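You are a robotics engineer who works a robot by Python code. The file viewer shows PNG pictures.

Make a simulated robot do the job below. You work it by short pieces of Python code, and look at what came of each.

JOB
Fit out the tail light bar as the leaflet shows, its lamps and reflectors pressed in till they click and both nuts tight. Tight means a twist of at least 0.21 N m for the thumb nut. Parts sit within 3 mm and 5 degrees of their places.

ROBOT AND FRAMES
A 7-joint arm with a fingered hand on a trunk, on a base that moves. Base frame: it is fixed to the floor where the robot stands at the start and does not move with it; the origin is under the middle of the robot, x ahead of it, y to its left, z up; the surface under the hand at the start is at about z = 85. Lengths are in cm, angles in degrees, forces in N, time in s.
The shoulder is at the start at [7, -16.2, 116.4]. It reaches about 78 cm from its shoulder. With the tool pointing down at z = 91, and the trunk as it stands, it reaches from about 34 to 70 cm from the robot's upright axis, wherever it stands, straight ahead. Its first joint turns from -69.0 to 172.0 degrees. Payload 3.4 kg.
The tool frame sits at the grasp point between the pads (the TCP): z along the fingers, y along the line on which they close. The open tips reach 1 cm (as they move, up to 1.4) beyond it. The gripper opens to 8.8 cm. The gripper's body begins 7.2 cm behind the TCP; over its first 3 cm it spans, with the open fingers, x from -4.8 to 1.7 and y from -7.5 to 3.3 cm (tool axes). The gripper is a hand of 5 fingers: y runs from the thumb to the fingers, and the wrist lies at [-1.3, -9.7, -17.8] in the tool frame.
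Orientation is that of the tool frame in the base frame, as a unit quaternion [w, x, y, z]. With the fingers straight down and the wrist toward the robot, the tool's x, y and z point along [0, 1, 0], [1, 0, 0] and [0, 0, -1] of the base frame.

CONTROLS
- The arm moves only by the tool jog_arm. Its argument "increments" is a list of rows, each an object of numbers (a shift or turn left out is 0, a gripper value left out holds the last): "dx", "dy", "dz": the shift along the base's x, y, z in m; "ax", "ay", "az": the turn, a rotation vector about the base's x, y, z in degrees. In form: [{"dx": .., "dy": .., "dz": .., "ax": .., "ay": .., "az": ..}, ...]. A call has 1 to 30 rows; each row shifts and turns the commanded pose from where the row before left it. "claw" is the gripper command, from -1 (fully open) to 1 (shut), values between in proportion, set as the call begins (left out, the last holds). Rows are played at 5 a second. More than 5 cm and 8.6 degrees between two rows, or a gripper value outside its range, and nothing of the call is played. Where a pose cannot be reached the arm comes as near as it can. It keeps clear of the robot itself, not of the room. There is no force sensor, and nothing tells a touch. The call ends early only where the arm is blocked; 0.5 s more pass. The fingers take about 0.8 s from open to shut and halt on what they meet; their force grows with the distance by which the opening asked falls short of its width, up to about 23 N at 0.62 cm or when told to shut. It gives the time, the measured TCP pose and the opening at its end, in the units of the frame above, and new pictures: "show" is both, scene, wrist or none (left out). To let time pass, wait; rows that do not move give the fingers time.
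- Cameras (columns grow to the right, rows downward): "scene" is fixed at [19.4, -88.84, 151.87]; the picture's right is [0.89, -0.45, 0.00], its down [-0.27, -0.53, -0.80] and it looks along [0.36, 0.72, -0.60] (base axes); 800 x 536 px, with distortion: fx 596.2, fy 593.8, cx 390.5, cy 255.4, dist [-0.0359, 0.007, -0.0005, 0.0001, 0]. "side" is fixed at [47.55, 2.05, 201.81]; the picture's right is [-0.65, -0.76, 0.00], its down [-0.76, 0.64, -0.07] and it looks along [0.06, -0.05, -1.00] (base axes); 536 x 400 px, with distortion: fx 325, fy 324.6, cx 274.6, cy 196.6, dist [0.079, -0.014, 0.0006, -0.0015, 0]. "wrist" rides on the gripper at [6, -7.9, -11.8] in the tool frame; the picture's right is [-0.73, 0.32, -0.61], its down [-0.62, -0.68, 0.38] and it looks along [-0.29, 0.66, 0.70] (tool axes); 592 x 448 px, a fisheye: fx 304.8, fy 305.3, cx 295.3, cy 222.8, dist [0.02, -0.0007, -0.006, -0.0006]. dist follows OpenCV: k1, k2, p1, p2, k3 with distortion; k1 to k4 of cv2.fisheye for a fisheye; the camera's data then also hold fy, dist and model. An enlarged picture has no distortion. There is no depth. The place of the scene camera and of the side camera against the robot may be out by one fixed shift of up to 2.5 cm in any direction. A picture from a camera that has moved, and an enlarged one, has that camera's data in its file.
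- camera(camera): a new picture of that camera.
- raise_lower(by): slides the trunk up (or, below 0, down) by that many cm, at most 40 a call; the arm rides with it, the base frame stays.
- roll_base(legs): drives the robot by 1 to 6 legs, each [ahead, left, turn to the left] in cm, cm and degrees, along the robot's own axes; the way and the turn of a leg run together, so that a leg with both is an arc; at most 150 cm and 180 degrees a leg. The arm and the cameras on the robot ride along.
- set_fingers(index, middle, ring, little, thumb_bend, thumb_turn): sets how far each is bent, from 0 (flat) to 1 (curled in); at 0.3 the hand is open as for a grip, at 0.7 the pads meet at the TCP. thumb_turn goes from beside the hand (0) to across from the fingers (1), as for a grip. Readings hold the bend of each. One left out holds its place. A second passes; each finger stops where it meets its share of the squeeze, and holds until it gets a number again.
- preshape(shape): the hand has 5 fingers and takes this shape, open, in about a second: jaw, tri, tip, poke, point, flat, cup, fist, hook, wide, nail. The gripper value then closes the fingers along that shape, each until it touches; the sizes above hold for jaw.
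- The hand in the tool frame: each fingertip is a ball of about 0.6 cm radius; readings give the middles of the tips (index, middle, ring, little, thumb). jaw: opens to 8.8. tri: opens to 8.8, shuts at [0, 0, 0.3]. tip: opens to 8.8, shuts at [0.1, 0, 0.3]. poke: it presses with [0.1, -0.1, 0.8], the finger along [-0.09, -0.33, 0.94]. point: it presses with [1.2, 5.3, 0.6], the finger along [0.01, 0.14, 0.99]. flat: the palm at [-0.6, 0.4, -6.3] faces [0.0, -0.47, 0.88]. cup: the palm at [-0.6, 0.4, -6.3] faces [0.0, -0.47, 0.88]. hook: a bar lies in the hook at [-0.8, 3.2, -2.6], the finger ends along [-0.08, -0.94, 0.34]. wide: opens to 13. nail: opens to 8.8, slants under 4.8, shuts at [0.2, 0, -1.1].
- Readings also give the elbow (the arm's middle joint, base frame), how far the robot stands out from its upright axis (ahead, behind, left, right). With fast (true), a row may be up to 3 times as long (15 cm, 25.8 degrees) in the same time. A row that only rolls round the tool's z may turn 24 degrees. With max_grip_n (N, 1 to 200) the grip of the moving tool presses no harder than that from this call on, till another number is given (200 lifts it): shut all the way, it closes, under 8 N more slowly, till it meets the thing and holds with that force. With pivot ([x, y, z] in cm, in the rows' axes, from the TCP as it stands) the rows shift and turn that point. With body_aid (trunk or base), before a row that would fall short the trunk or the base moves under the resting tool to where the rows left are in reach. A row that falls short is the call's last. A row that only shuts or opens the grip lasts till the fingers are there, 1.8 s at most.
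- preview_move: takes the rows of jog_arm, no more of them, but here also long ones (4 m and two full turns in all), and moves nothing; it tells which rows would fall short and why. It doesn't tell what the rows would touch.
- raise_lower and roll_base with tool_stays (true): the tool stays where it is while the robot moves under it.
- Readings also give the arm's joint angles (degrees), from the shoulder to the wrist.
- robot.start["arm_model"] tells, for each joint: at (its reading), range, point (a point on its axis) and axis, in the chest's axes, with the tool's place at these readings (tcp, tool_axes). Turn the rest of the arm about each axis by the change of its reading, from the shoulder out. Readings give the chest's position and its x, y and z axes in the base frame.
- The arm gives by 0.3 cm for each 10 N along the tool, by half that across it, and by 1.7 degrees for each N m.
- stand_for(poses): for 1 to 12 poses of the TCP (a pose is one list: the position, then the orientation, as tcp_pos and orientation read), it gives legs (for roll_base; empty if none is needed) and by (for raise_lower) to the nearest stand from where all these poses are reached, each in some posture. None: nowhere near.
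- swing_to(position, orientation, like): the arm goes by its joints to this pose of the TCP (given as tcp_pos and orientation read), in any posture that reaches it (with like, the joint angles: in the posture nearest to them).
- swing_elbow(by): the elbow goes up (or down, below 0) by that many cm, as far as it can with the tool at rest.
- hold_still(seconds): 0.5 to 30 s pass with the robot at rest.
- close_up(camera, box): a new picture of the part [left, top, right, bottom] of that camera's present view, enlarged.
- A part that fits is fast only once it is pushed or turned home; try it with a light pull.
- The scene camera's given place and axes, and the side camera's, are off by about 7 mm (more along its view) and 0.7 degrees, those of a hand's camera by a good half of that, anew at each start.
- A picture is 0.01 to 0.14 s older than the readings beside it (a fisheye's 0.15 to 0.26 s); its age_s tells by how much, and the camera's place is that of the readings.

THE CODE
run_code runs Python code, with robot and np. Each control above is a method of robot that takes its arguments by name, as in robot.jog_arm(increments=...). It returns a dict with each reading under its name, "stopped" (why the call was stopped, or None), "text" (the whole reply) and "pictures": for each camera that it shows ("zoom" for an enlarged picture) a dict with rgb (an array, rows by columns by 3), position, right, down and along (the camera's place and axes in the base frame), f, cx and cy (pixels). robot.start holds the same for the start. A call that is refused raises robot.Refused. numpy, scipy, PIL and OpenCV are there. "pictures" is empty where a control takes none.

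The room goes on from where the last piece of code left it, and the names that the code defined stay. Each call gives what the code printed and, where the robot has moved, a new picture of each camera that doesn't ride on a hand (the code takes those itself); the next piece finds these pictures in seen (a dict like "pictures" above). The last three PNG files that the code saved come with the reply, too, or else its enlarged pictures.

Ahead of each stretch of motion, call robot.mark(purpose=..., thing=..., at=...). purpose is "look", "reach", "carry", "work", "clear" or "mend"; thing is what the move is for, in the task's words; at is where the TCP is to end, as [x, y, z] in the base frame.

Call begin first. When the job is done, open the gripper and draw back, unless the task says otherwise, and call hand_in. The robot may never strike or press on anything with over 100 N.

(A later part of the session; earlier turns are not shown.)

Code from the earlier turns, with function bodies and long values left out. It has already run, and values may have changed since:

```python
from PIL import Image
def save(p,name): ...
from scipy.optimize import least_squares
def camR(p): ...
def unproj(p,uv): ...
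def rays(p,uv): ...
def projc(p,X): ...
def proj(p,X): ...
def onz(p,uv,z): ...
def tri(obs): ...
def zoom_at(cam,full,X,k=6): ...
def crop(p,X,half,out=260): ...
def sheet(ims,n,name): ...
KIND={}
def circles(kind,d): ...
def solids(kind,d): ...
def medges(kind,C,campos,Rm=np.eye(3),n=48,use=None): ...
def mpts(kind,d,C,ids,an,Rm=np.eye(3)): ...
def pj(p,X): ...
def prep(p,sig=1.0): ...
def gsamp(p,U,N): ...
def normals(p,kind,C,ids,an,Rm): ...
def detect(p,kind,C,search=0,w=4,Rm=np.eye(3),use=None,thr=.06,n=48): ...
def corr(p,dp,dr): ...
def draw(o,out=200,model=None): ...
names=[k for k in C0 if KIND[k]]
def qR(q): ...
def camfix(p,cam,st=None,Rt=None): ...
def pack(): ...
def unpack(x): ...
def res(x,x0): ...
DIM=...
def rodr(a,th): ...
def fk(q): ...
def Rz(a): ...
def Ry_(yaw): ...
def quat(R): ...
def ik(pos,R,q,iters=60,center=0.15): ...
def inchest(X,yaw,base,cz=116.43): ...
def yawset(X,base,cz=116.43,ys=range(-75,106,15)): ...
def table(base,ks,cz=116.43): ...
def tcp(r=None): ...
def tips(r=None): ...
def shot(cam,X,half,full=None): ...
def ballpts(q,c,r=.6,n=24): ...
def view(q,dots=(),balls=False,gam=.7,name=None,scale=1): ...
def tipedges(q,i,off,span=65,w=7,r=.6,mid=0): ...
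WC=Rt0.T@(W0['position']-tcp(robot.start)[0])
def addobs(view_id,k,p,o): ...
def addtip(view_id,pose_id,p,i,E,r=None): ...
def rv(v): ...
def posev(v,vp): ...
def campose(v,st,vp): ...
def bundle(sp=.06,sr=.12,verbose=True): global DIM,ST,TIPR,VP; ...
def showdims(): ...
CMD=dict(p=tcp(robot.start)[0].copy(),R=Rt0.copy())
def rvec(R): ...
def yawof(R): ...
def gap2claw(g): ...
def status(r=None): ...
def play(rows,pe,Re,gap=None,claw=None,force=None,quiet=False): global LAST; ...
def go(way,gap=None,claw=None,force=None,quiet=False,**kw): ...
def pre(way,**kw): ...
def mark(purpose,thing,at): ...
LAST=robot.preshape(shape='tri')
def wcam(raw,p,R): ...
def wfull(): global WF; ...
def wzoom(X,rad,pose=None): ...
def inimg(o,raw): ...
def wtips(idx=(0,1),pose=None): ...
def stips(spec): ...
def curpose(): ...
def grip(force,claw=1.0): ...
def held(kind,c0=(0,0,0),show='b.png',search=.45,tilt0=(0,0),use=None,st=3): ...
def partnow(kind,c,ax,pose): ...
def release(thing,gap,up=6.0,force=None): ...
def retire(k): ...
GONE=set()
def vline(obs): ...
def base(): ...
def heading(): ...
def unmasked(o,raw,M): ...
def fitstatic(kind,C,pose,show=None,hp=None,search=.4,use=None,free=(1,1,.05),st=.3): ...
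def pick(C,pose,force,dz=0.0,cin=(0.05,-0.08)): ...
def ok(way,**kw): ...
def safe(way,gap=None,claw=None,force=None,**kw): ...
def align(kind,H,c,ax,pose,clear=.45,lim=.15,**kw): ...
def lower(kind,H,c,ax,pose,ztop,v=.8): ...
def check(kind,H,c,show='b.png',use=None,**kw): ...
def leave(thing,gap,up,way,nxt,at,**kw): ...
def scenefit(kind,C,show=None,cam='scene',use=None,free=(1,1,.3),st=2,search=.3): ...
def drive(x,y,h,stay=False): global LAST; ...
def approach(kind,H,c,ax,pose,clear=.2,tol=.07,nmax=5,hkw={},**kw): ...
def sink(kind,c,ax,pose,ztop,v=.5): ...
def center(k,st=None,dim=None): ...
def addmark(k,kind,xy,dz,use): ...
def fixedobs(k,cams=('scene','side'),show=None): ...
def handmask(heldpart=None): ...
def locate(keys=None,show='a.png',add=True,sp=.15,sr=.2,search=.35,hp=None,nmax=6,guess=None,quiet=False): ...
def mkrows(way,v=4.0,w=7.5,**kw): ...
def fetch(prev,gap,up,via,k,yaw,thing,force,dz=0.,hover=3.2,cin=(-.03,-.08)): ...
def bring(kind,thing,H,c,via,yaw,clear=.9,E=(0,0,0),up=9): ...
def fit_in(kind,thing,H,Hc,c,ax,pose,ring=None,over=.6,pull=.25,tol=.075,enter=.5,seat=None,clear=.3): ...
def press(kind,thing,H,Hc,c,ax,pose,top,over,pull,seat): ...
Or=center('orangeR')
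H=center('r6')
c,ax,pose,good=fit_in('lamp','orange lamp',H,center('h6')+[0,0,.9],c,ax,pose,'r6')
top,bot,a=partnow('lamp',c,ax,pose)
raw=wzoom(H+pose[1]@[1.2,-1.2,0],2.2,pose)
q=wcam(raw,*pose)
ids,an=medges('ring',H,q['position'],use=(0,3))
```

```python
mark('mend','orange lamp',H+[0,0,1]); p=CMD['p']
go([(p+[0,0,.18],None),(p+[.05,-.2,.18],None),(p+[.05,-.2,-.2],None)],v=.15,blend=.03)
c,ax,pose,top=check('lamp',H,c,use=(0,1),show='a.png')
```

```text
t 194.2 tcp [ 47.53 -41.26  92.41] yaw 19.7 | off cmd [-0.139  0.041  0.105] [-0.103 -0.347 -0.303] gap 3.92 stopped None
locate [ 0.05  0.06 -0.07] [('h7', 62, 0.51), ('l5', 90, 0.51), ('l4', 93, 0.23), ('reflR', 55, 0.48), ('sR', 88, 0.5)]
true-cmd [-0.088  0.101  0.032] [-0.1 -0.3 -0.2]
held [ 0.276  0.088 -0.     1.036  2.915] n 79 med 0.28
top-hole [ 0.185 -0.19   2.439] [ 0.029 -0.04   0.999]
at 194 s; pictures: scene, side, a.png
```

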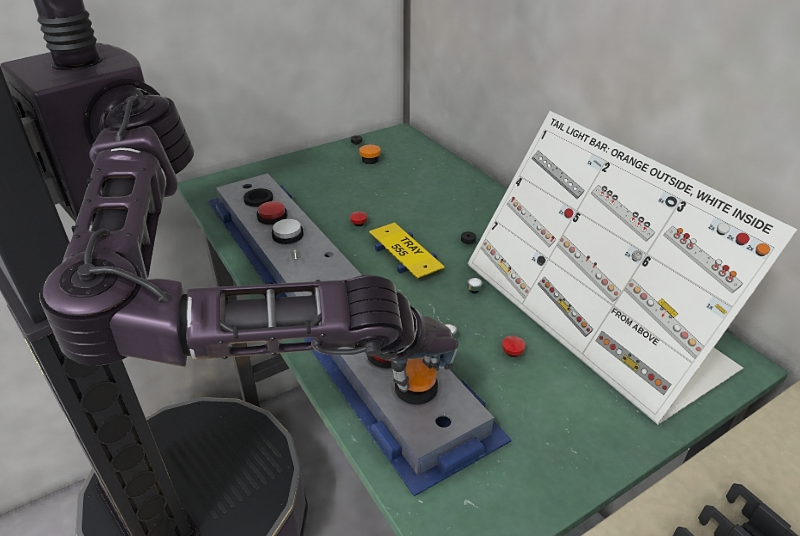

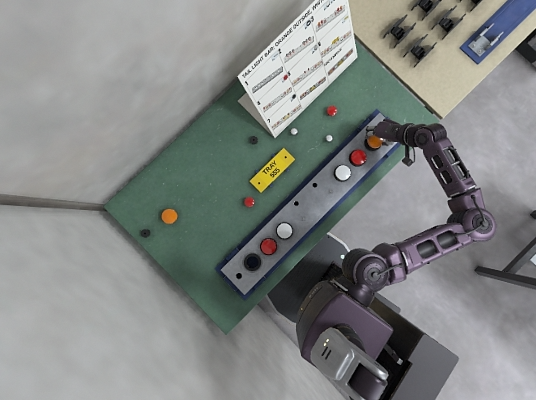

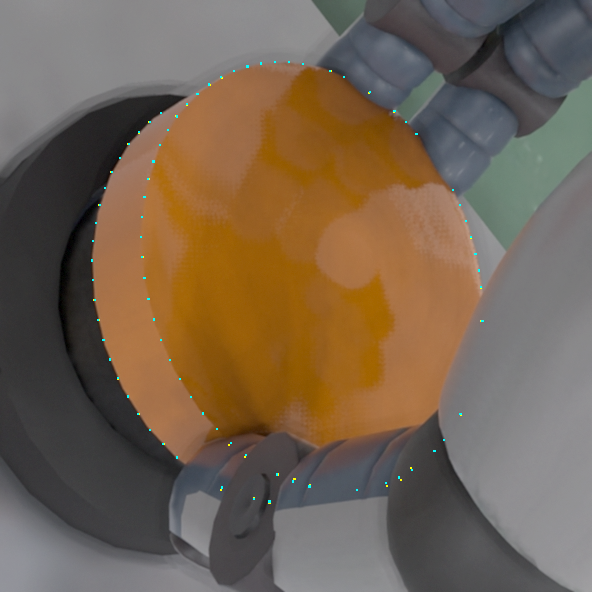

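```python
c,ax,pose,good=press('lamp','orange lamp',H,center('h6')+[0,0,.9],c,ax,pose,top,.6,.25,1.03)
```

```text
t 195.6 tcp [ 47.41 -41.03  90.85] yaw 19.7 | off cmd [-0.139  0.151  0.554] [-0.141 -0.601 -0.303] gap 3.79 stopped None
locate [ 0.09 -0.    0.03] [('h7', 61, 0.47), ('l5', 91, 0.28), ('l4', 93, 0.25), ('reflR', 53, 0.27)]
true-cmd [-0.053  0.15   0.581] [-0.2 -0.5 -0.3]
held [ 0.351  0.073 -0.073  0.672  0.357] n 80 med 0.3
top-hole [-0.002 -0.031  1.05 ] [0.004 0.002 1.   ]
t 196.9 tcp [ 47.35 -41.06  91.03] yaw 19.8 | off cmd [-0.199  0.121 -0.177] [-0.038 -0.253 -0.209] gap 3.74 stopped None
locate [ 0.13  0.02 -0.09] [('h7', 59, 0.46), ('l5', 90, 0.48), ('l4', 92, 0.25), ('reflR', 48, 0.3)]
true-cmd [-0.066  0.14  -0.263] [-0.1 -0.2 -0.2]
held [0.37  0.094 0.008 0.406 0.128] n 75 med 0.37
top-hole [-0.001 -0.016  1.036] [0.004 0.003 1.   ]
HOLDS -0.013
at 197 s; pictures: scene, side, a.png, b.png
```

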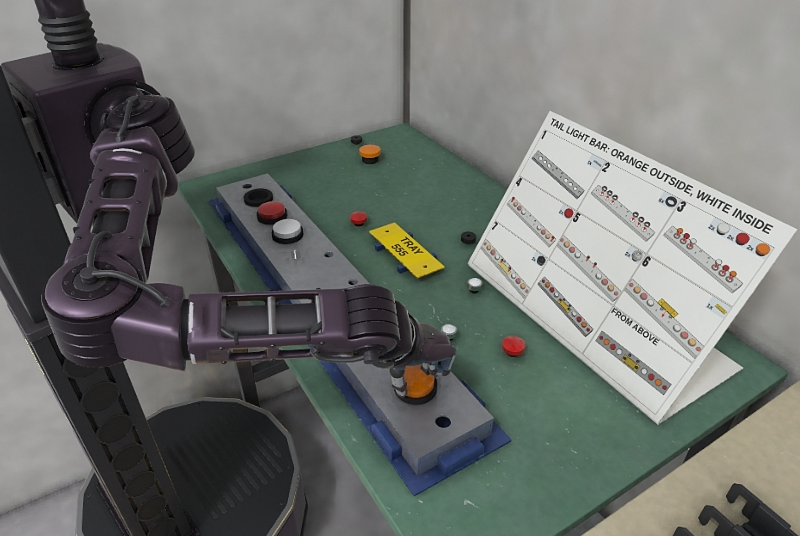

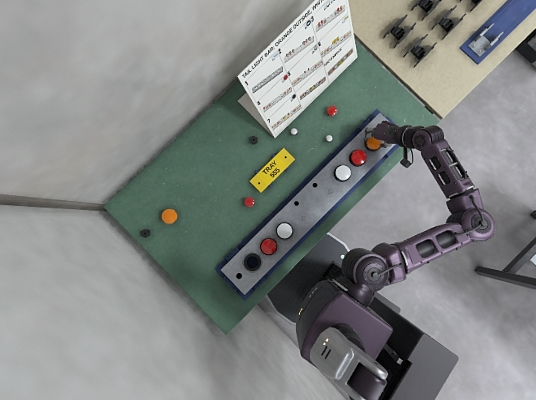

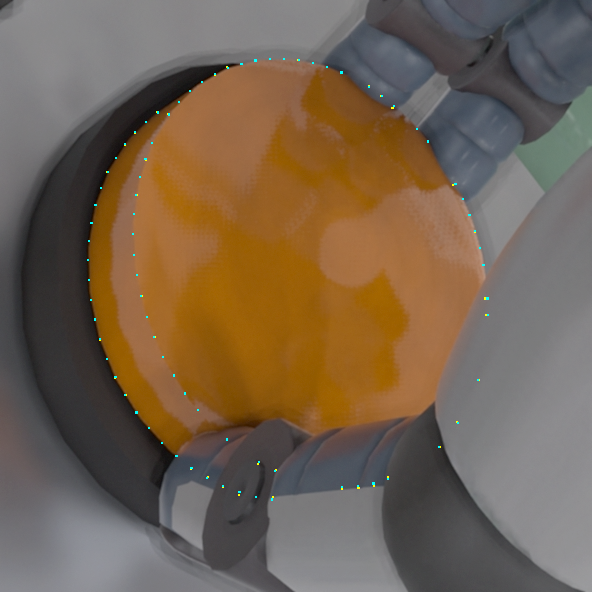

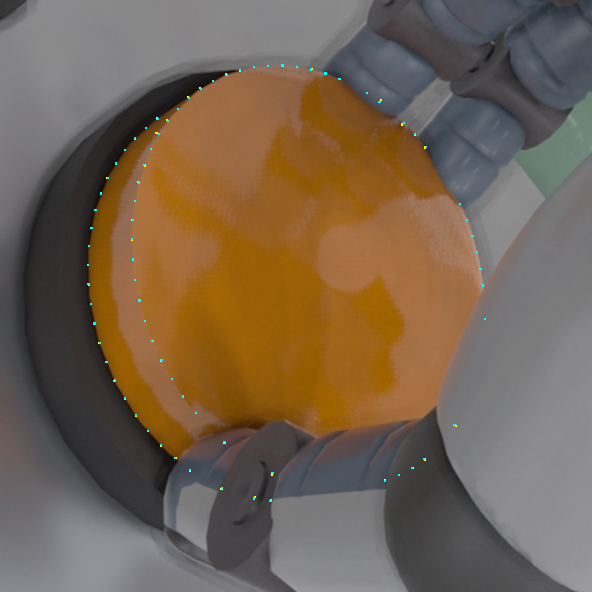

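```python
addmark('l6','lamp',center('h6'),1.92,(0,1))
Ol=center('orangeL')
c,ax=fetch('orange lamp',6.6,5.5,[([59,-15,97],25),([66,12,97],35),(Ol+[-2,-3,8],35)],'orangeL',35,'orange lamp',15,dz=0.0,cin=(-.12,-.08))
H=center('r1'); mark('carry','orange lamp',H+[0,0,1]); p=CMD['p']
safe([(p+[0,0,8.5],35),([57,20,97],42)])
def table2(base,items,cz=116.43):
    print('base',base,cz,'shoulder',(Rz(base[2])@[7,-16.1,0])[:2]+base[:2]); print(' '*8+''.join('%3d'%y for y in range(-75,166,15)))
    for k in items:
        X=center(k)+[0,0,1] if isinstance(k,str) else np.array(k[1],float)
        print('%-8s'%(k if isinstance(k,str) else k[0])+yawset(X,base,cz,range(-75,166,15)))
its=['h1','h0','h7','reflL','reflR','smallA','smallB','sL','sR',('plate',[67,-8,87]),('mid',[43.7,-12,90]),('studL',[43.3,-6.5,91]),('studR',[44,-17.5,91]),'nutR']
table2((-2,0,8),its); table2((0,-2,21),its[-4:],124)
```

```text
t 204.2 tcp [73.51 29.02 91.15] yaw 35.0 | off cmd [-0.103  0.04  -0.053] [-0.106 -0.203 -0.026] gap 6.6 stopped None
locate [ 0.06  0.08 -0.  ] [('orangeL', 87, 0.26), ('nutL', 151, 0.69)]
true-cmd [-0.047  0.125 -0.053] [-0.2 -0.2 -0.1]
fit lamp [73.61  28.977 88.008 -0.023 -0.019] d [-0.003 -0.003  0.005] n 98 med 0.27
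t 207.2 tcp [73.5  28.99 88.1 ] yaw 35.0 | off cmd [-0.154 -0.006  0.039] [-0.106 -0.203 -0.026] gap 4.16 stopped None
[[0.73, 2.75, 0.37], [-0.7, 2.76, 0.25], [-2.03, -0.59, -5.0], [-2.98, -0.66, -5.45], [-0.05, -2.79, 0.35]]
held [-0.116  0.058  0.068 -0.027  0.25 ] n 94 med 0.4
t 209.8 tcp [56.7  20.13 96.9 ] yaw 41.7 | off cmd [-0.3   0.13 -0.1 ] [-0.105  0.047 -0.262] gap 4.05 stopped None
base (-2, 0, 8) 116.43 shoulder [  7.173 -14.969]
        -75-60-45-30-15  0 15 30 45 60 75 90105120135150165
h1        .  .  0  2  5  7 11 16 23 31 36 35 27 17  7  0  .
h0        .  .  .  .  2  6 10 16 23 29 30 29 26 16  5  .  .
h7        3 12 22 33 37 38 38 32 18  2  .  .  .  .  .  .  .
reflL     .  0  2  7 12 18 26 34 39 36 27 14  .  .  .  .  .
reflR     . 20 27 35 41 36  .  .  .  .  .  .  .  .  .  .  .
smallA    . 12 17 25 33 39 40 26  .  .  .  .  .  .  .  .  .
smallB    2  6 13 22 32 41 46 41 30 15  .  .  .  .  .  .  .
sL        2  2  2  2  4 10 19 27 31 37 35 25 15  6  0  0  .
sR        0  0  0  1  8 17 26 30 36 39 30 19  8  0  0  .  .
plate     .  5 10 16 23 31 38 41 34  9  .  .  .  .  .  .  .
mid       1  0  0  0  0  7 12 15 20 26 32 28 18  8  2  0  0
studL     4  3  1  0  1  4 11 13 17 23 29 30 20 11  3  0  0
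studR     0  0  0  0  3 11 14 18 23 29 32 22 12  3  0  0  0
nutR      .  .  .  .  .  .  .  .  .  .  .  .  .  .  .  .  .
base (0, -2, 21) 124 shoulder [ 12.305 -14.522]
        -75-60-45-30-15  0 15 30 45 60 75 90105120135150165
mid       .  .  .  .  0  6  9 12 16 21 27 33 35 24 14  6  1
studL     .  .  0  0  0  0  8 10 13 18 23 29 35 26 16  8  2
studR     .  .  .  .  2  8 10 14 19 24 30 36 30 19 10  2  0
nutR      .  .  .  . 16 21  .  .  .  .  .  .  .  .  .  .  .
at 210 s; pictures: scene, side, 771_zoom.png, 772_zoom.png, 775_zoom.png
```

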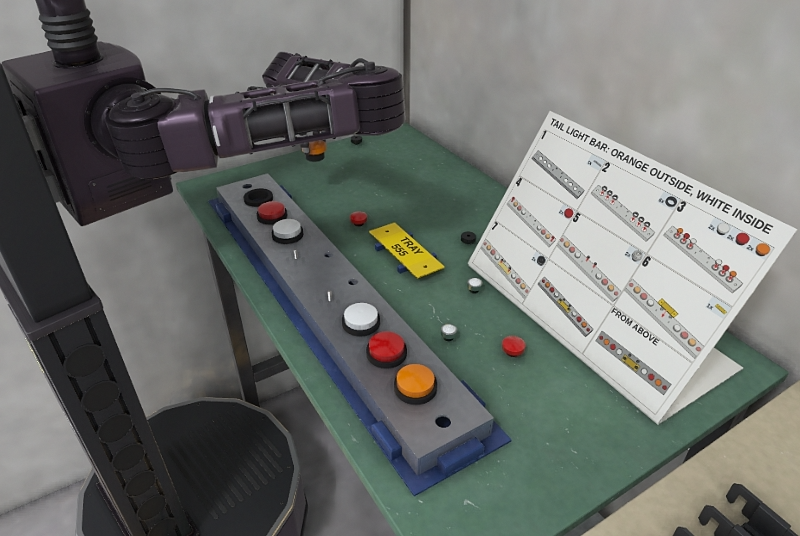

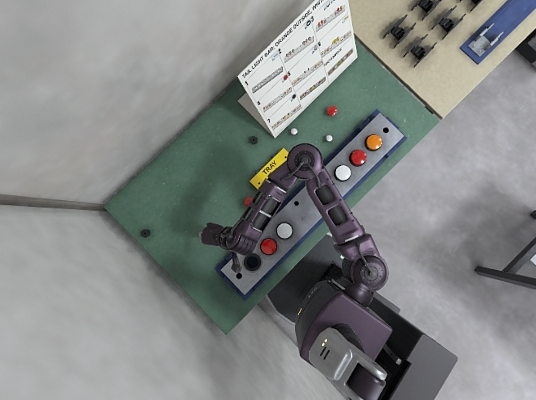

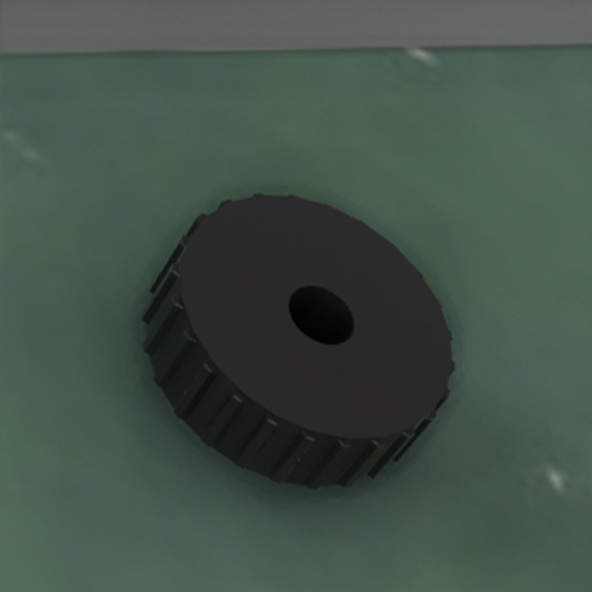

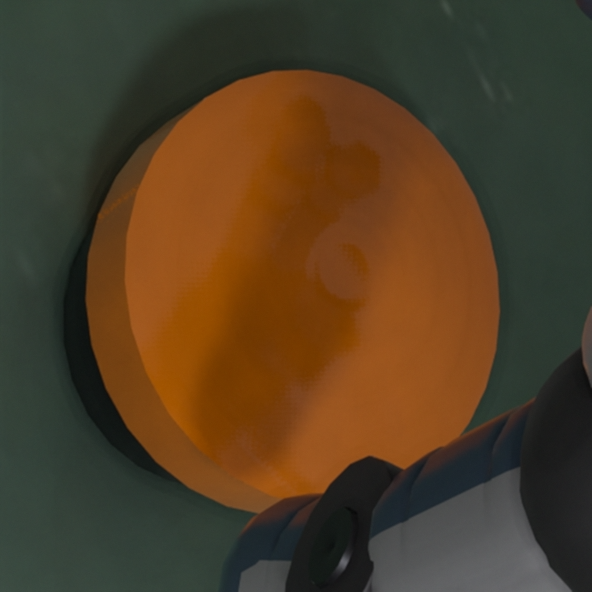

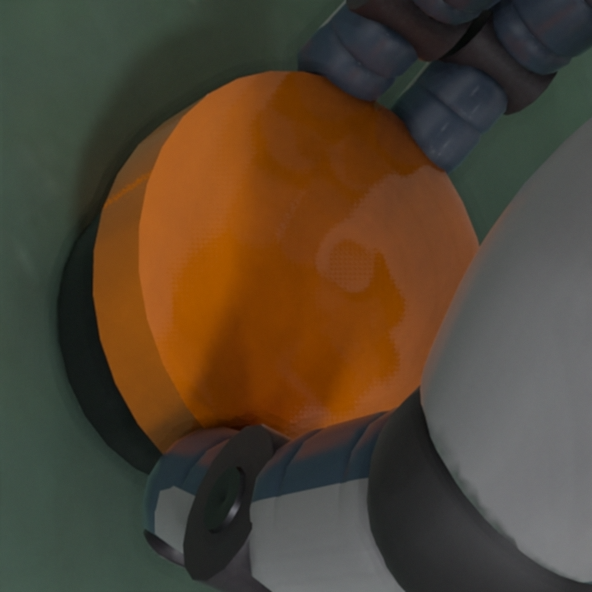

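```python
drive(-2,0,8)
c,ax=held('lamp',c,show=None)
safe([(H+[0,-1,6.5],40),(H-Ry_(40)@c+[0,0,3.9],40)])
pose=locate(hp=('lamp',c)); c,ax=held('lamp',c); print(LAST['joint angles'])
top,bot,a=partnow('lamp',c,ax,pose); print('bottom-hole',bot-H,a)
```

```text
base [-1.5   0.13  7.8 ] 7.827870345858142 None
t 211.9 tcp [42.6   7.61 96.95] yaw 34.5 | off cmd [0. 0. 0.] [-0.101  0.053  0.   ] gap 4.05 stopped None
held [-0.189  0.018  0.106  0.088  0.268] n 92 med 0.43
t 213.5 tcp [43.19 17.45 93.94] yaw 39.9 | off cmd [0.087 0.082 0.035] [ 0.     0.    -0.055] gap 4.05 stopped None
locate [-0.04 -0.17 -0.04] [('r1', 78, 0.55), ('h0', 96, 0.48), ('l2', 92, 0.29), ('reflL', 125, 0.26)]
true-cmd [ 0.049 -0.088 -0.006] [-0.3 -0.  -0.2]
held [-0.194  0.035  0.128  0.193  0.288] n 93 med 0.4
[88.7, 14.6, -99.2, 107.3, 50.6, -66.0, 71.3]
bottom-hole [ 0.048 -0.09   0.9  ] [0.006 0.003 1.   ]
at 214 s; pictures: scene, side, a.png, b.png
```

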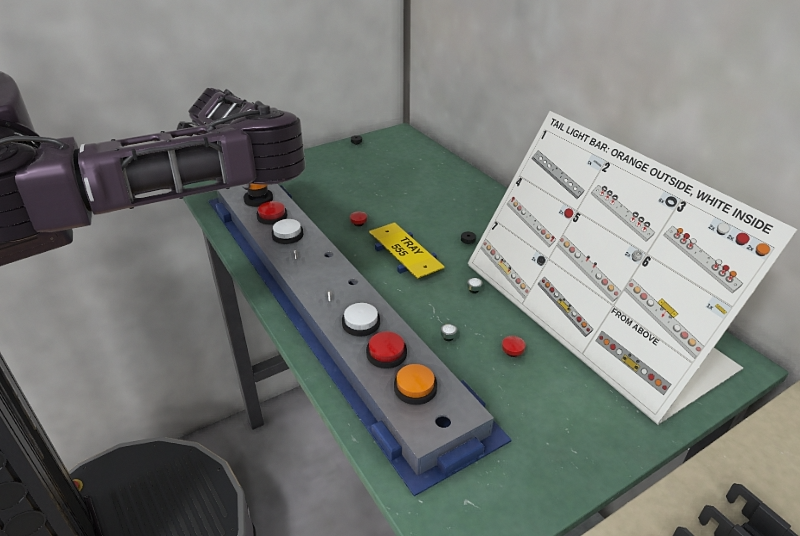

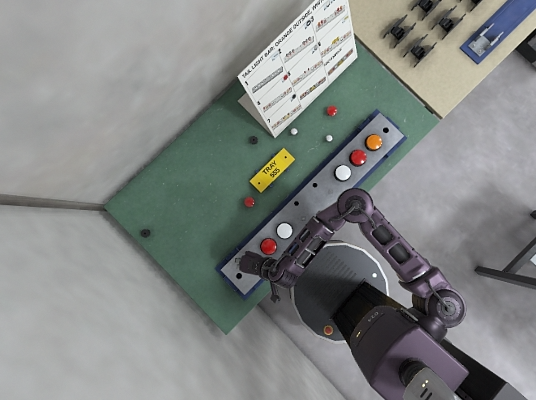

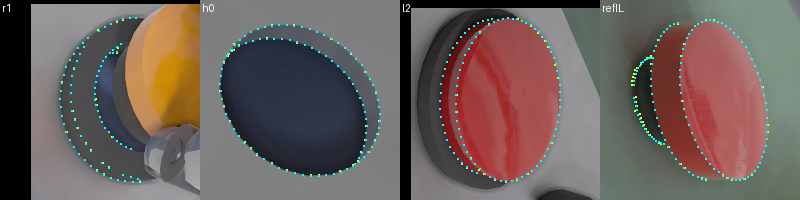

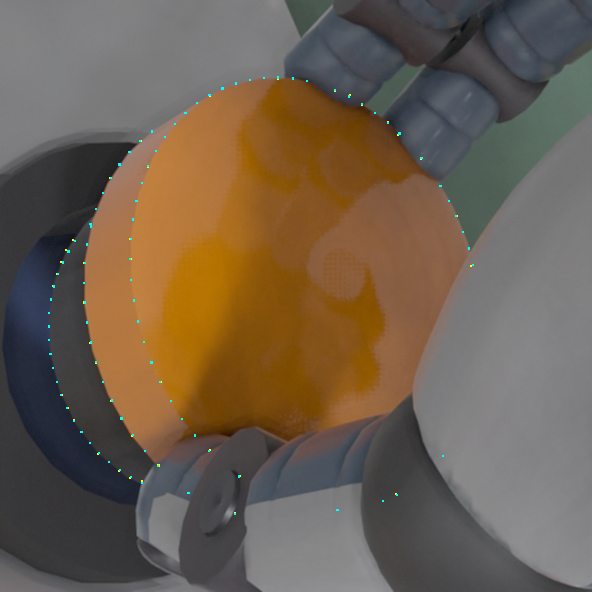

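```python
c,ax,pose,good=fit_in('lamp','orange lamp',H,center('h1')+[0,0,.9],c,ax,pose,'r1')
```

```text
locate [-0.08 -0.13  0.14] [('r1', 64, 0.49), ('h0', 94, 0.26), ('l2', 92, 0.48), ('reflL', 122, 0.26)]
true-cmd [ 0.032 -0.001  0.069] [-0.2  0.  -0.3]
held [-0.14   0.009  0.103 -0.081  1.07 ] n 92 med 0.38
  >> bottom-hole [-0.088  0.152  0.4  ] [ 0.011 -0.011  1.   ]
locate [-0.01 -0.08 -0.02] [('r1', 64, 0.5), ('h0', 95, 0.49), ('l2', 92, 0.49), ('reflL', 125, 0.27)]
true-cmd [-0.019  0.01   0.005] [-0.2 -0.  -0.3]
held [-0.154  0.009  0.098 -0.083  1.003] n 94 med 0.51
  >> bottom-hole [-0.039 -0.001  0.24 ] [ 0.01 -0.01  1.  ]
t 217.6 tcp [43.11 17.21 92.28] yaw 39.9 | off cmd [-0.033 -0.096 -0.185] [ 0.     0.    -0.055] gap 3.96 stopped None
locate [0.09 0.04 0.1 ] [('h0', 95, 0.26), ('l2', 93, 0.49), ('reflL', 109, 0.47)]
true-cmd [ 0.053 -0.059 -0.084] [-0.3 -0.  -0.3]
held [-0.205  0.043  0.122  0.624  2.332] n 75 med 0.43
top-hole [ 0.122 -0.118  2.361] [ 0.034 -0.02   0.999]
t 219.1 tcp [42.97 17.31 90.98] yaw 39.8 | off cmd [-0.053 -0.016  0.441] [ 0.111 -0.304 -0.158] gap 3.65 stopped None
locate [ 0.09 -0.03 -0.  ] [('h0', 95, 0.27), ('l2', 92, 0.46), ('reflL', 84, 0.38)]
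true-cmd [ 0.038 -0.043  0.436] [-0.  -0.2 -0.3]
held [-0.183  0.046  0.091  0.079  0.283] n 65 med 0.33
top-hole [0.04  0.035 0.987] [ 0.    -0.002  1.   ]
t 220.2 tcp [43.03 17.39 91.09] yaw 39.8 | off cmd [ 0.007  0.064 -0.215] [-0.152 -0.055 -0.158] gap 3.59 stopped None
locate [ 0.04 -0.12 -0.06] [('h0', 95, 0.5), ('l2', 92, 0.46), ('reflL', 83, 0.48)]
true-cmd [ 0.044 -0.055 -0.28 ] [-0.2 -0.1 -0.3]
held [-0.163  0.009  0.101  0.135  0.245] n 68 med 0.34
top-hole [0.006 0.014 1.027] [0.003 0.002 1.   ]
HOLDS 0.04
at 220 s; pictures: scene, side, a.png, b.png
```

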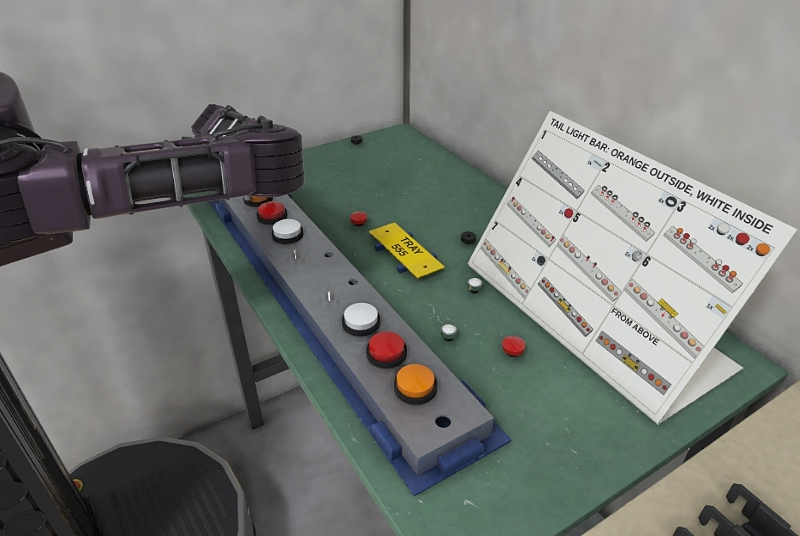

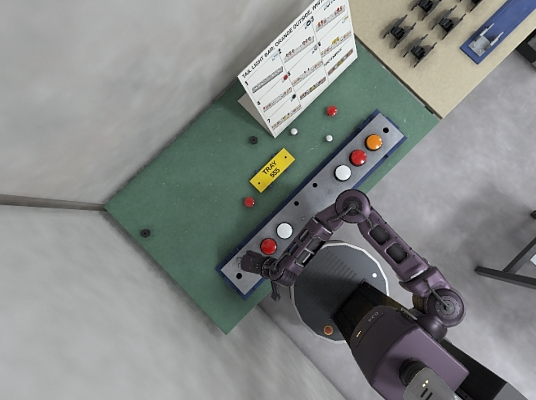

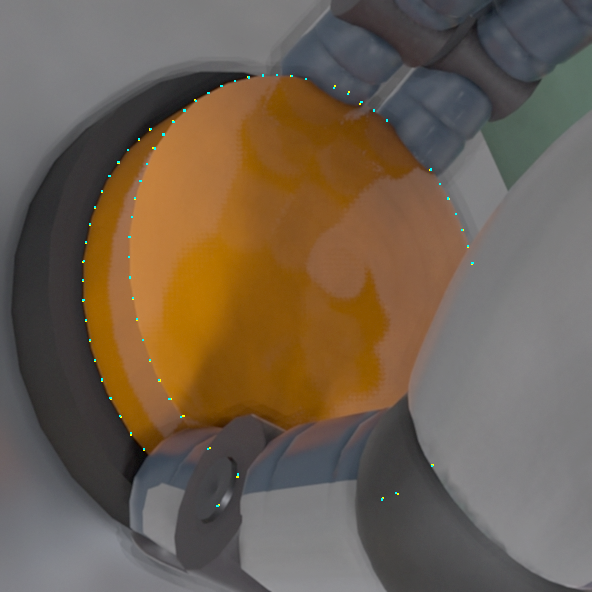

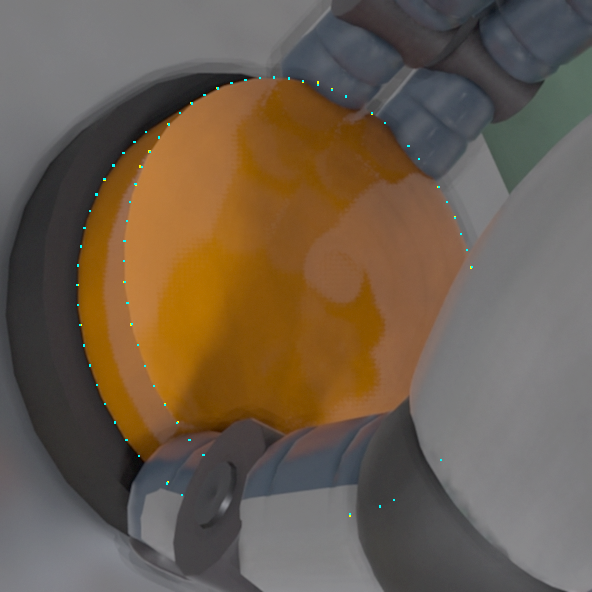

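```python
addmark('l1','lamp',center('h1'),1.92,(0,1))
def pick2(k,C,pose,force,dz,gap=None,cin=(-.03,-.03),ztol=.1,ltol=.22):
    kind=KIND[k]; e=pose[0]-CMD['p']; goal=np.array(C)+[0,0,dz]-CMD['R']@[cin[0],cin[1],0]; t=goal-e; p=CMD['p']
    go([([t[0],t[1],(p[2]+t[2])/2],None),(t,None)],v=1.8,blend=1,quiet=True,gap=gap)
    pose=locate(show=None,add=False); d=goal-pose[0]; print('left to go',d)
    if abs(d[2])>ztol or np.hypot(*d[:2])>ltol: go([(CMD['p']+d*[.8,.8,1],None)],v=.2,quiet=True)
    grip(force); retire(k)
    return held(kind,(0.0,0,dz),show=None)
def hover(prev,gap,up,via,k,yaw,thing,h=3.0):
    C=center(k); leave(prev,gap,up,via+[(C+[0,0,h],yaw)],thing,C)
    pose=locate(keys=[k]+[n for n in sorted(names,key=lambda n:np.linalg.norm(center(n)-C)) if n!=k and n not in GONE and KIND[n]!='small'],show=None); a=fitstatic(KIND[k],C,pose); assert np.linalg.norm(a-C)<.3
    return a,pose
Fl=center('reflL')
a,pose=hover('orange lamp',6.6,5,[(Fl+[-2,2,8],35)],'reflL',35,'reflector')
c,ax=pick2('reflL',a,pose,12,dz=.07,gap=5.0)
H=center('h0')
c,ax,pose=bring('refl','reflector',H,c,[(H+[2,-1,7],35)],35,up=8)
```

```text
t 224.6 tcp [59.79  5.21 90.14] yaw 35.1 | off cmd [0.054 0.167 0.236] [0.004 0.256 0.076] gap 6.76 stopped None
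locate [-0.02 -0.07 -0.24] [('reflL', 92, 0.24), ('nutR', 100, 0.27)]
true-cmd [ 0.034  0.101 -0.003] [-0.1  0.2  0.1]
fit refl [59.741  5.047 86.895  0.004  0.021] d [ 0.005  0.004 -0.009] n 104 med 0.26
locate [-0.07 -0.08  0.16] [('reflL', 70, 0.24)]
true-cmd [-0.012  0.014  0.268] [-0.1  0.3  0.1]
left to go [ 0.046  0.088 -0.271]
t 228.1 tcp [59.67  5.14 86.73] yaw 35.1 | off cmd [-0.081  0.082  0.033] [-0.097  0.309  0.076] gap 2.76 stopped None
[[0.68, 1.92, 0.27], [-0.75, 1.87, 0.37], [-2.12, -0.63, -4.83], [-3.0, -0.7, -5.31], [0.07, -2.07, 0.24]]
held [-0.017 -0.129 -0.173 -0.208 -0.14 ] n 79 med 0.3
t 231.7 tcp [42.75 23.84 91.71] yaw 35.1 | off cmd [-0.039  0.137  0.11 ] [-0.097  0.309  0.076] gap 2.64 stopped None
locate [ 0.05 -0.06 -0.04] [('h0', 17, 0.29), ('l1', 77, 0.26)]
true-cmd [0.014 0.077 0.071] [-0.1  0.2 -0. ]
held [ 0.013 -0.008 -0.175  0.418  0.878] n 86 med 0.25
[86.0, 1.6, -99.3, 94.4, 49.1, -68.6, 76.1]
bottom-hole [0.064 0.183 0.973] [ 0.018 -0.007  1.   ]
at 232 s; pictures: scene, side, a.png, b.png
```

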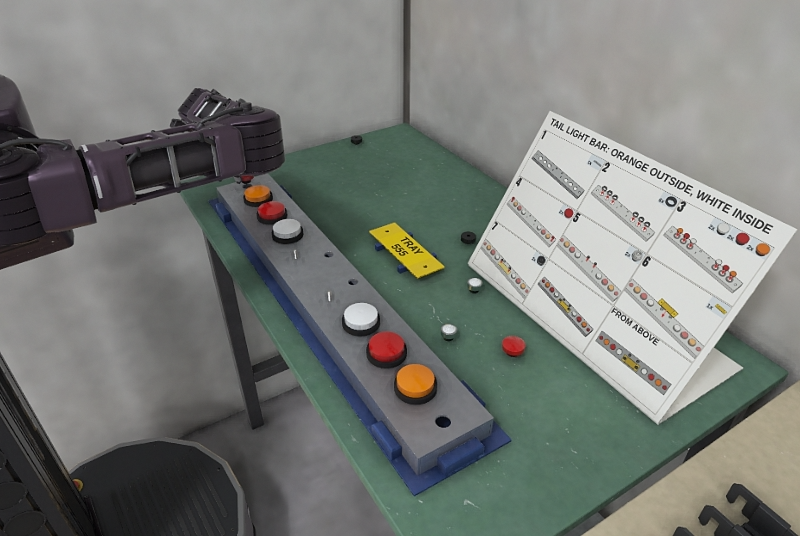

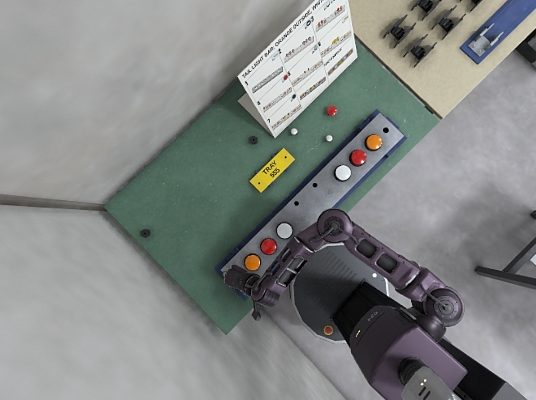

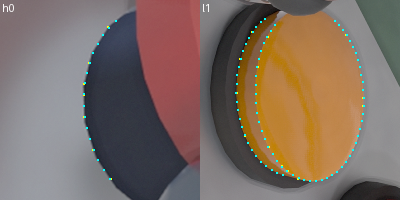

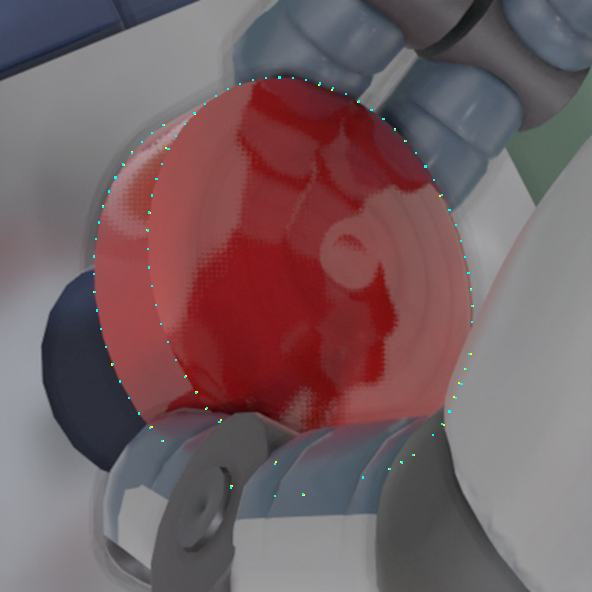

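```python
_play=play
def go(way,gap=None,claw=None,force=None,quiet=False,settle=1,**kw):
    rows,pe,Re=mkrows(way,**kw); return play(rows+[{}]*settle,pe,Re,gap,claw,force,quiet)
c,ax,pose=approach('refl',H,c,ax,pose,clear=.35,tol=.065)
top,bot,a=partnow('refl',c,ax,pose)
q=shot('scene',H+[0,0,1],3); Rm=rv(np.degrees(np.cross([0,0,1],a))); ids,an=medges('refl',top,q['position'],Rm); i2,a2=medges('hr',H,q['position'])
view(q,[pj(q,mpts('refl',DIM['refl'],top,ids,an,Rm)),pj(q,mpts('hr',DIM['hr'],H,i2,a2))],name='c.png',gam=.6)
Image.open('c.png').crop((250,150,550,380)).resize((900,690),Image.BICUBIC).save('c.png')
```

```text
locate [0.08 0.07 0.14] [('h0', 14, 0.24), ('l1', 74, 0.24)]
true-cmd [0.1   0.059 0.19 ] [-0.1  0.2 -0. ]
held [ 0.018 -0.034 -0.167  0.053  0.487] n 76 med 0.3
  >> bottom-hole [ 0.079 -0.033  0.46 ] [ 0.009 -0.005  1.   ]
locate [ 0.07 -0.04  0.21] [('l1', 73, 0.25)]
true-cmd [ 0.128 -0.046  0.163] [-0.1  0.2  0.1]
held [ 0.038 -0.063 -0.179 -0.211  0.33 ] n 74 med 0.29
  >> bottom-hole [ 0.    -0.106  0.336] [ 0.004 -0.004  1.   ]
locate [ 0.   -0.    0.06] [('l1', 73, 0.25)]
true-cmd [ 0.048 -0.098  0.017] [-0.1  0.2  0.1]
held [-0.001  0.01  -0.075 -0.777  0.098] n 83 med 0.5
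  >> bottom-hole [ 0.022 -0.037  0.086] [-0.006 -0.007  1.   ]
at 234 s; pictures: scene, side, c.png
```

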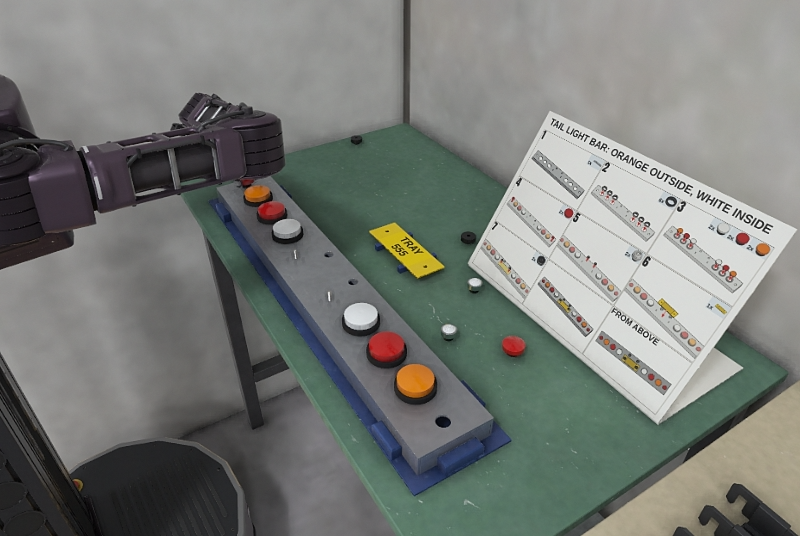

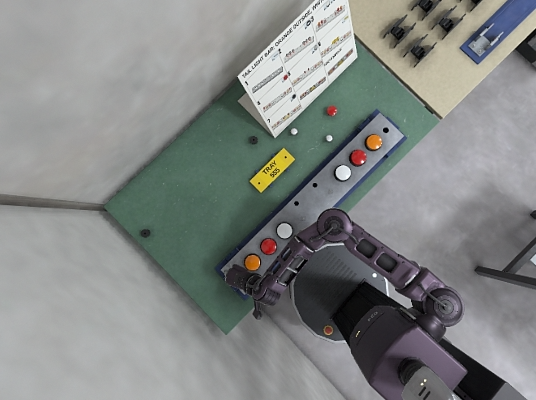

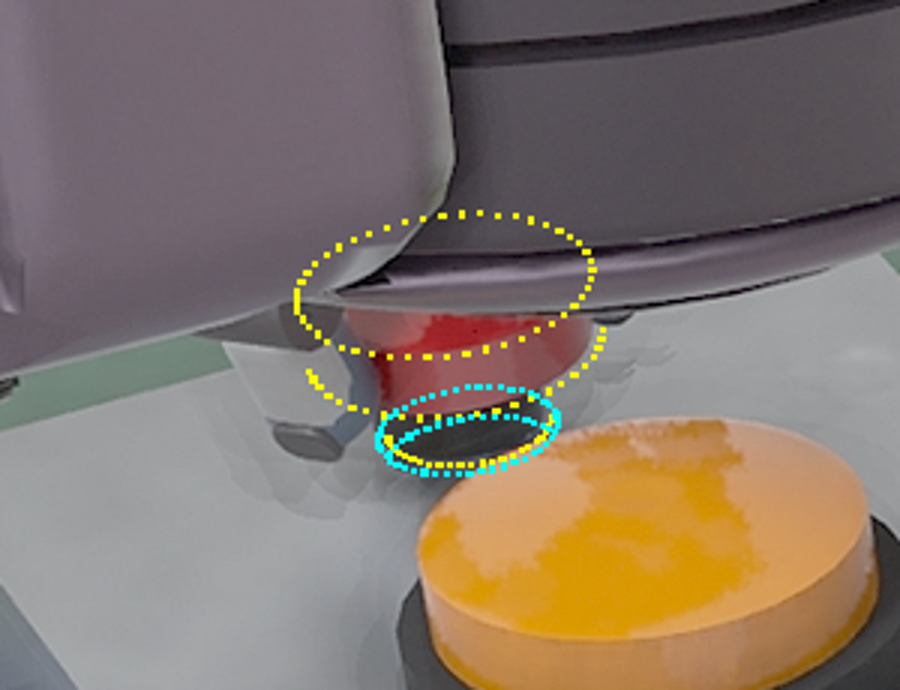

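```python
def fuse(kind,c,ax,pose,show='c.png',use=None,sa=.12,sl=.03,search=.15,mask=None):
    """refine the held part's place with the fixed camera; the hand camera is weak along its ray"""
    p,R=pose; top0=p+R@c; a0=R@ax; ray=top0-(p+R@WC); ray/=np.linalg.norm(ray)
    Wm=(np.eye(3)-np.outer(ray,ray))/sl+np.outer(ray,ray)/sa; t0=np.degrees(np.cross([0,0,1],a0))[:2]
    q=shot('scene',top0-[0,0,.7],3); x=np.r_[top0,t0]
    for it in range(4):
        s=q['f']/np.linalg.norm(top0-q['position'])
        o=inimg(detect(q,kind,x[:3],search=0,w=(5,4,3,2.5)[it],Rm=rv([x[3],x[4],0]),n=72,use=use,thr=.1),q)
        if mask is not None:
            m=mask(o['E'],o)
            for k in('ids','an','E','N'): o[k]=o[k][m]
        def f(x):
            r=((pj(q,mpts(kind,DIM[kind],x[:3],o['ids'],o['an'],rv([x[3],x[4],0])))-o['E'])*o['N']).sum(1); f.r=r
            return np.r_[r/(1+(r/(1.5 if it==0 else .6))**2)**.45/1.2,Wm@(x[:3]-top0),(x[3:]-t0)/.7]
        x=least_squares(f,x).x
    f(x); Rm=rv([x[3],x[4],0]); print('fuse moved',x[:3]-top0,'n',len(f.r),'med',np.median(np.abs(f.r)).round(2))
    if show:
        im=view(q,[o['E'],pj(q,mpts(kind,DIM[kind],x[:3],o['ids'],o['an'],Rm))],scale=3,gam=.6); u=pj(q,top0-[0,0,.7])[0]*3; h=2.6*s*3
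        im.crop((u[0]-h*1.2,u[1]-h,u[0]+h*1.2,u[1]+h)).save(show)
    return R.T@(x[:3]-p),R.T@Rm[:,2]
c,ax=held('refl',(0.03,-.05,-.175),search=.05)
c2,ax2=fuse('refl',c,ax,pose,use=(1,2))
for cc,aa in((c,ax),(c2,ax2)): print(partnow('refl',cc,aa,pose)[1]-H)
```

```text
held [ 0.035 -0.066 -0.18  -0.375  0.312] n 76 med 0.28
fuse moved [-0.029 -0.004 -0.005] n 62 med 0.27
[-0.076 -0.052  0.191]
[-0.107 -0.05   0.186]
at 234 s; pictures: b.png, c.png
```

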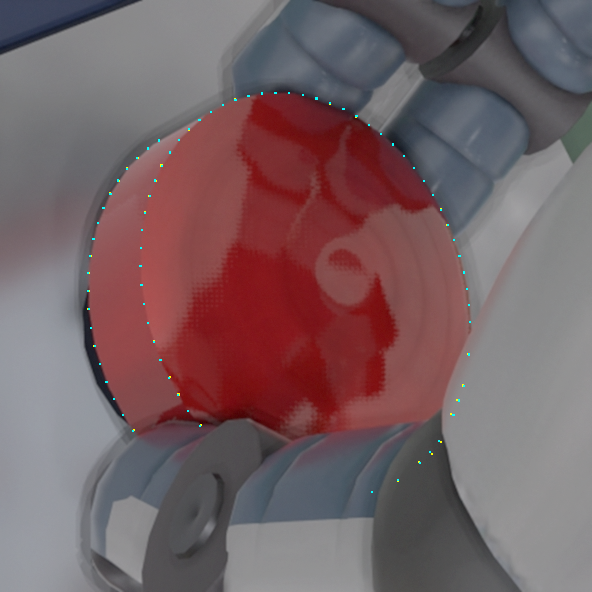

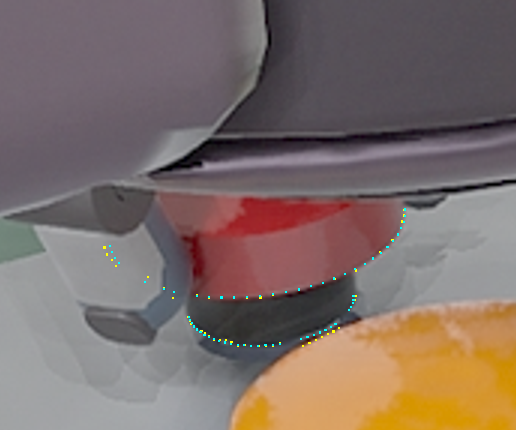

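```python
p=CMD['p']; go([(p+[.09,.05,0],None),(p+[.09,.05,-.65],None)],v=.25,blend=.02)
GONE.add('h0'); c,ax,pose,top=check('refl',H,c,use=(0,1))
c2,ax2=fuse('refl',c,ax,pose,use=(1,))
```

```text
t 235.1 tcp [42.87 23.68 90.34] yaw 35.1 | off cmd [ 0.134 -0.028  0.123] [-0.097  0.309  0.076] gap 2.61 stopped None
locate [-0.12 -0.01 -0.05] [('l1', 74, 0.25)]
true-cmd [ 0.014 -0.04   0.075] [-0.1  0.2  0.1]
held [ 0.022 -0.081 -0.213 -0.634 -1.469] n 73 med 0.29
top-hole [-0.021  0.024  1.507] [-0.02   0.016  1.   ]
fuse moved [ 0.018 -0.004 -0.033] n 30 med 1.21
at 235 s; pictures: scene, side, b.png, c.png
```

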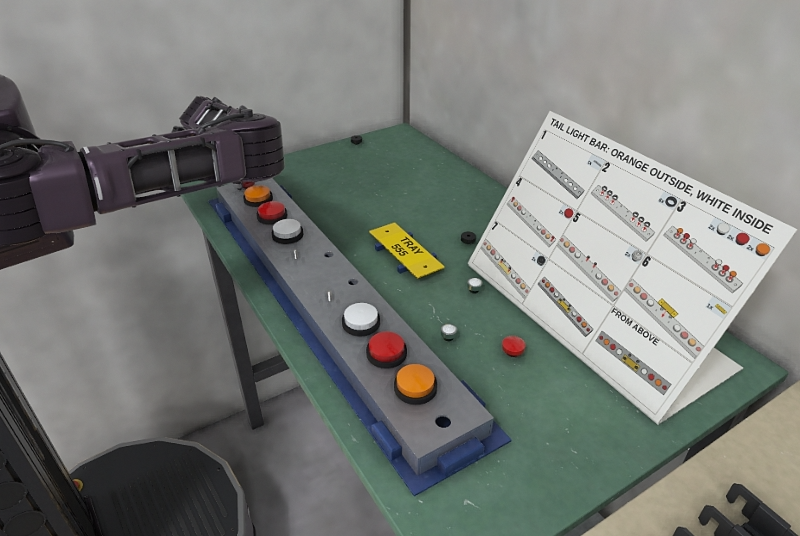

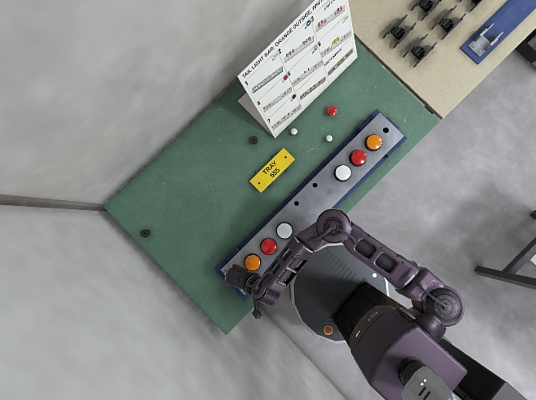

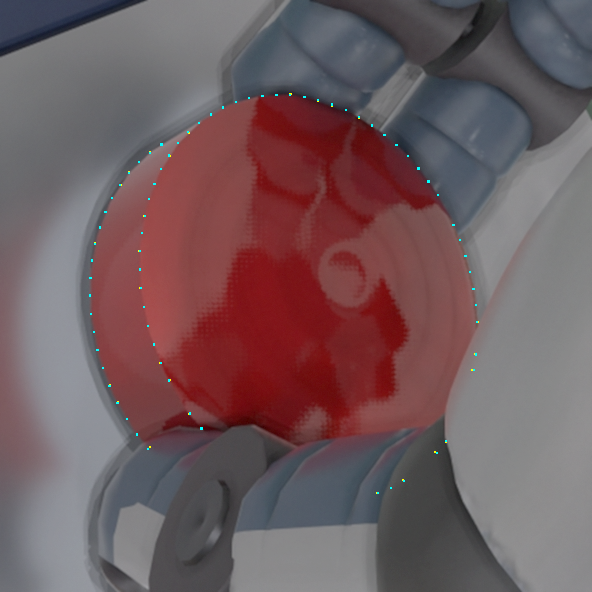

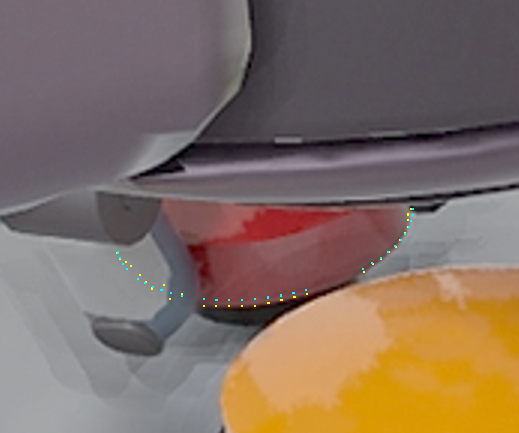

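```python
go([(CMD['p']+[0,0,-.4],None)],v=.3)
c,ax,pose,top=check('refl',H,c,use=(0,1),show='a.png')
go([(CMD['p']+[0,0,.25],None)],v=.15,gap=4.3,settle=2); print(LAST['fingertips'])
pose=locate(hp=('refl',c),show=None); c,ax=held('refl',c+[0,0,.3],use=(0,1)); top,bot,a=partnow('refl',c,ax,pose); print('top',top-H,a)
```

```text
t 236.3 tcp [42.73 23.62 90.1 ] yaw 35.1 | off cmd [-0.006 -0.088  0.283] [-0.097  0.309  0.076] gap 2.58 stopped None
locate [-0.01  0.02 -0.13] [('l1', 75, 0.26)]
true-cmd [-0.016 -0.066  0.15 ] [-0.1  0.2  0.1]
held [ 0.01  -0.058 -0.178 -0.767 -1.565] n 76 med 0.28
top-hole [-0.025  0.002  1.147] [-0.022  0.016  1.   ]
t 238.2 tcp [42.75 23.8  90.04] yaw 35.1 | off cmd [ 0.014  0.092 -0.027] [-0.097  0.309  0.076] gap 4.39 stopped None
[[0.68, 2.72, 0.36], [-0.86, 2.82, 0.31], [-2.12, -0.6, -4.56], [-3.01, -0.75, -5.23], [0.03, -2.9, 0.28]]
locate [-0.03 -0.15 -0.03] [('l1', 74, 0.26)]
true-cmd [-0.016 -0.06  -0.062] [-0.1  0.2  0.1]
held [-0.018 -0.033  0.084 -0.115  0.034] n 96 med 0.3
top [ 0.01  -0.001  0.923] [0.003 0.    1.   ]
at 238 s; pictures: scene, side, a.png, b.png
```

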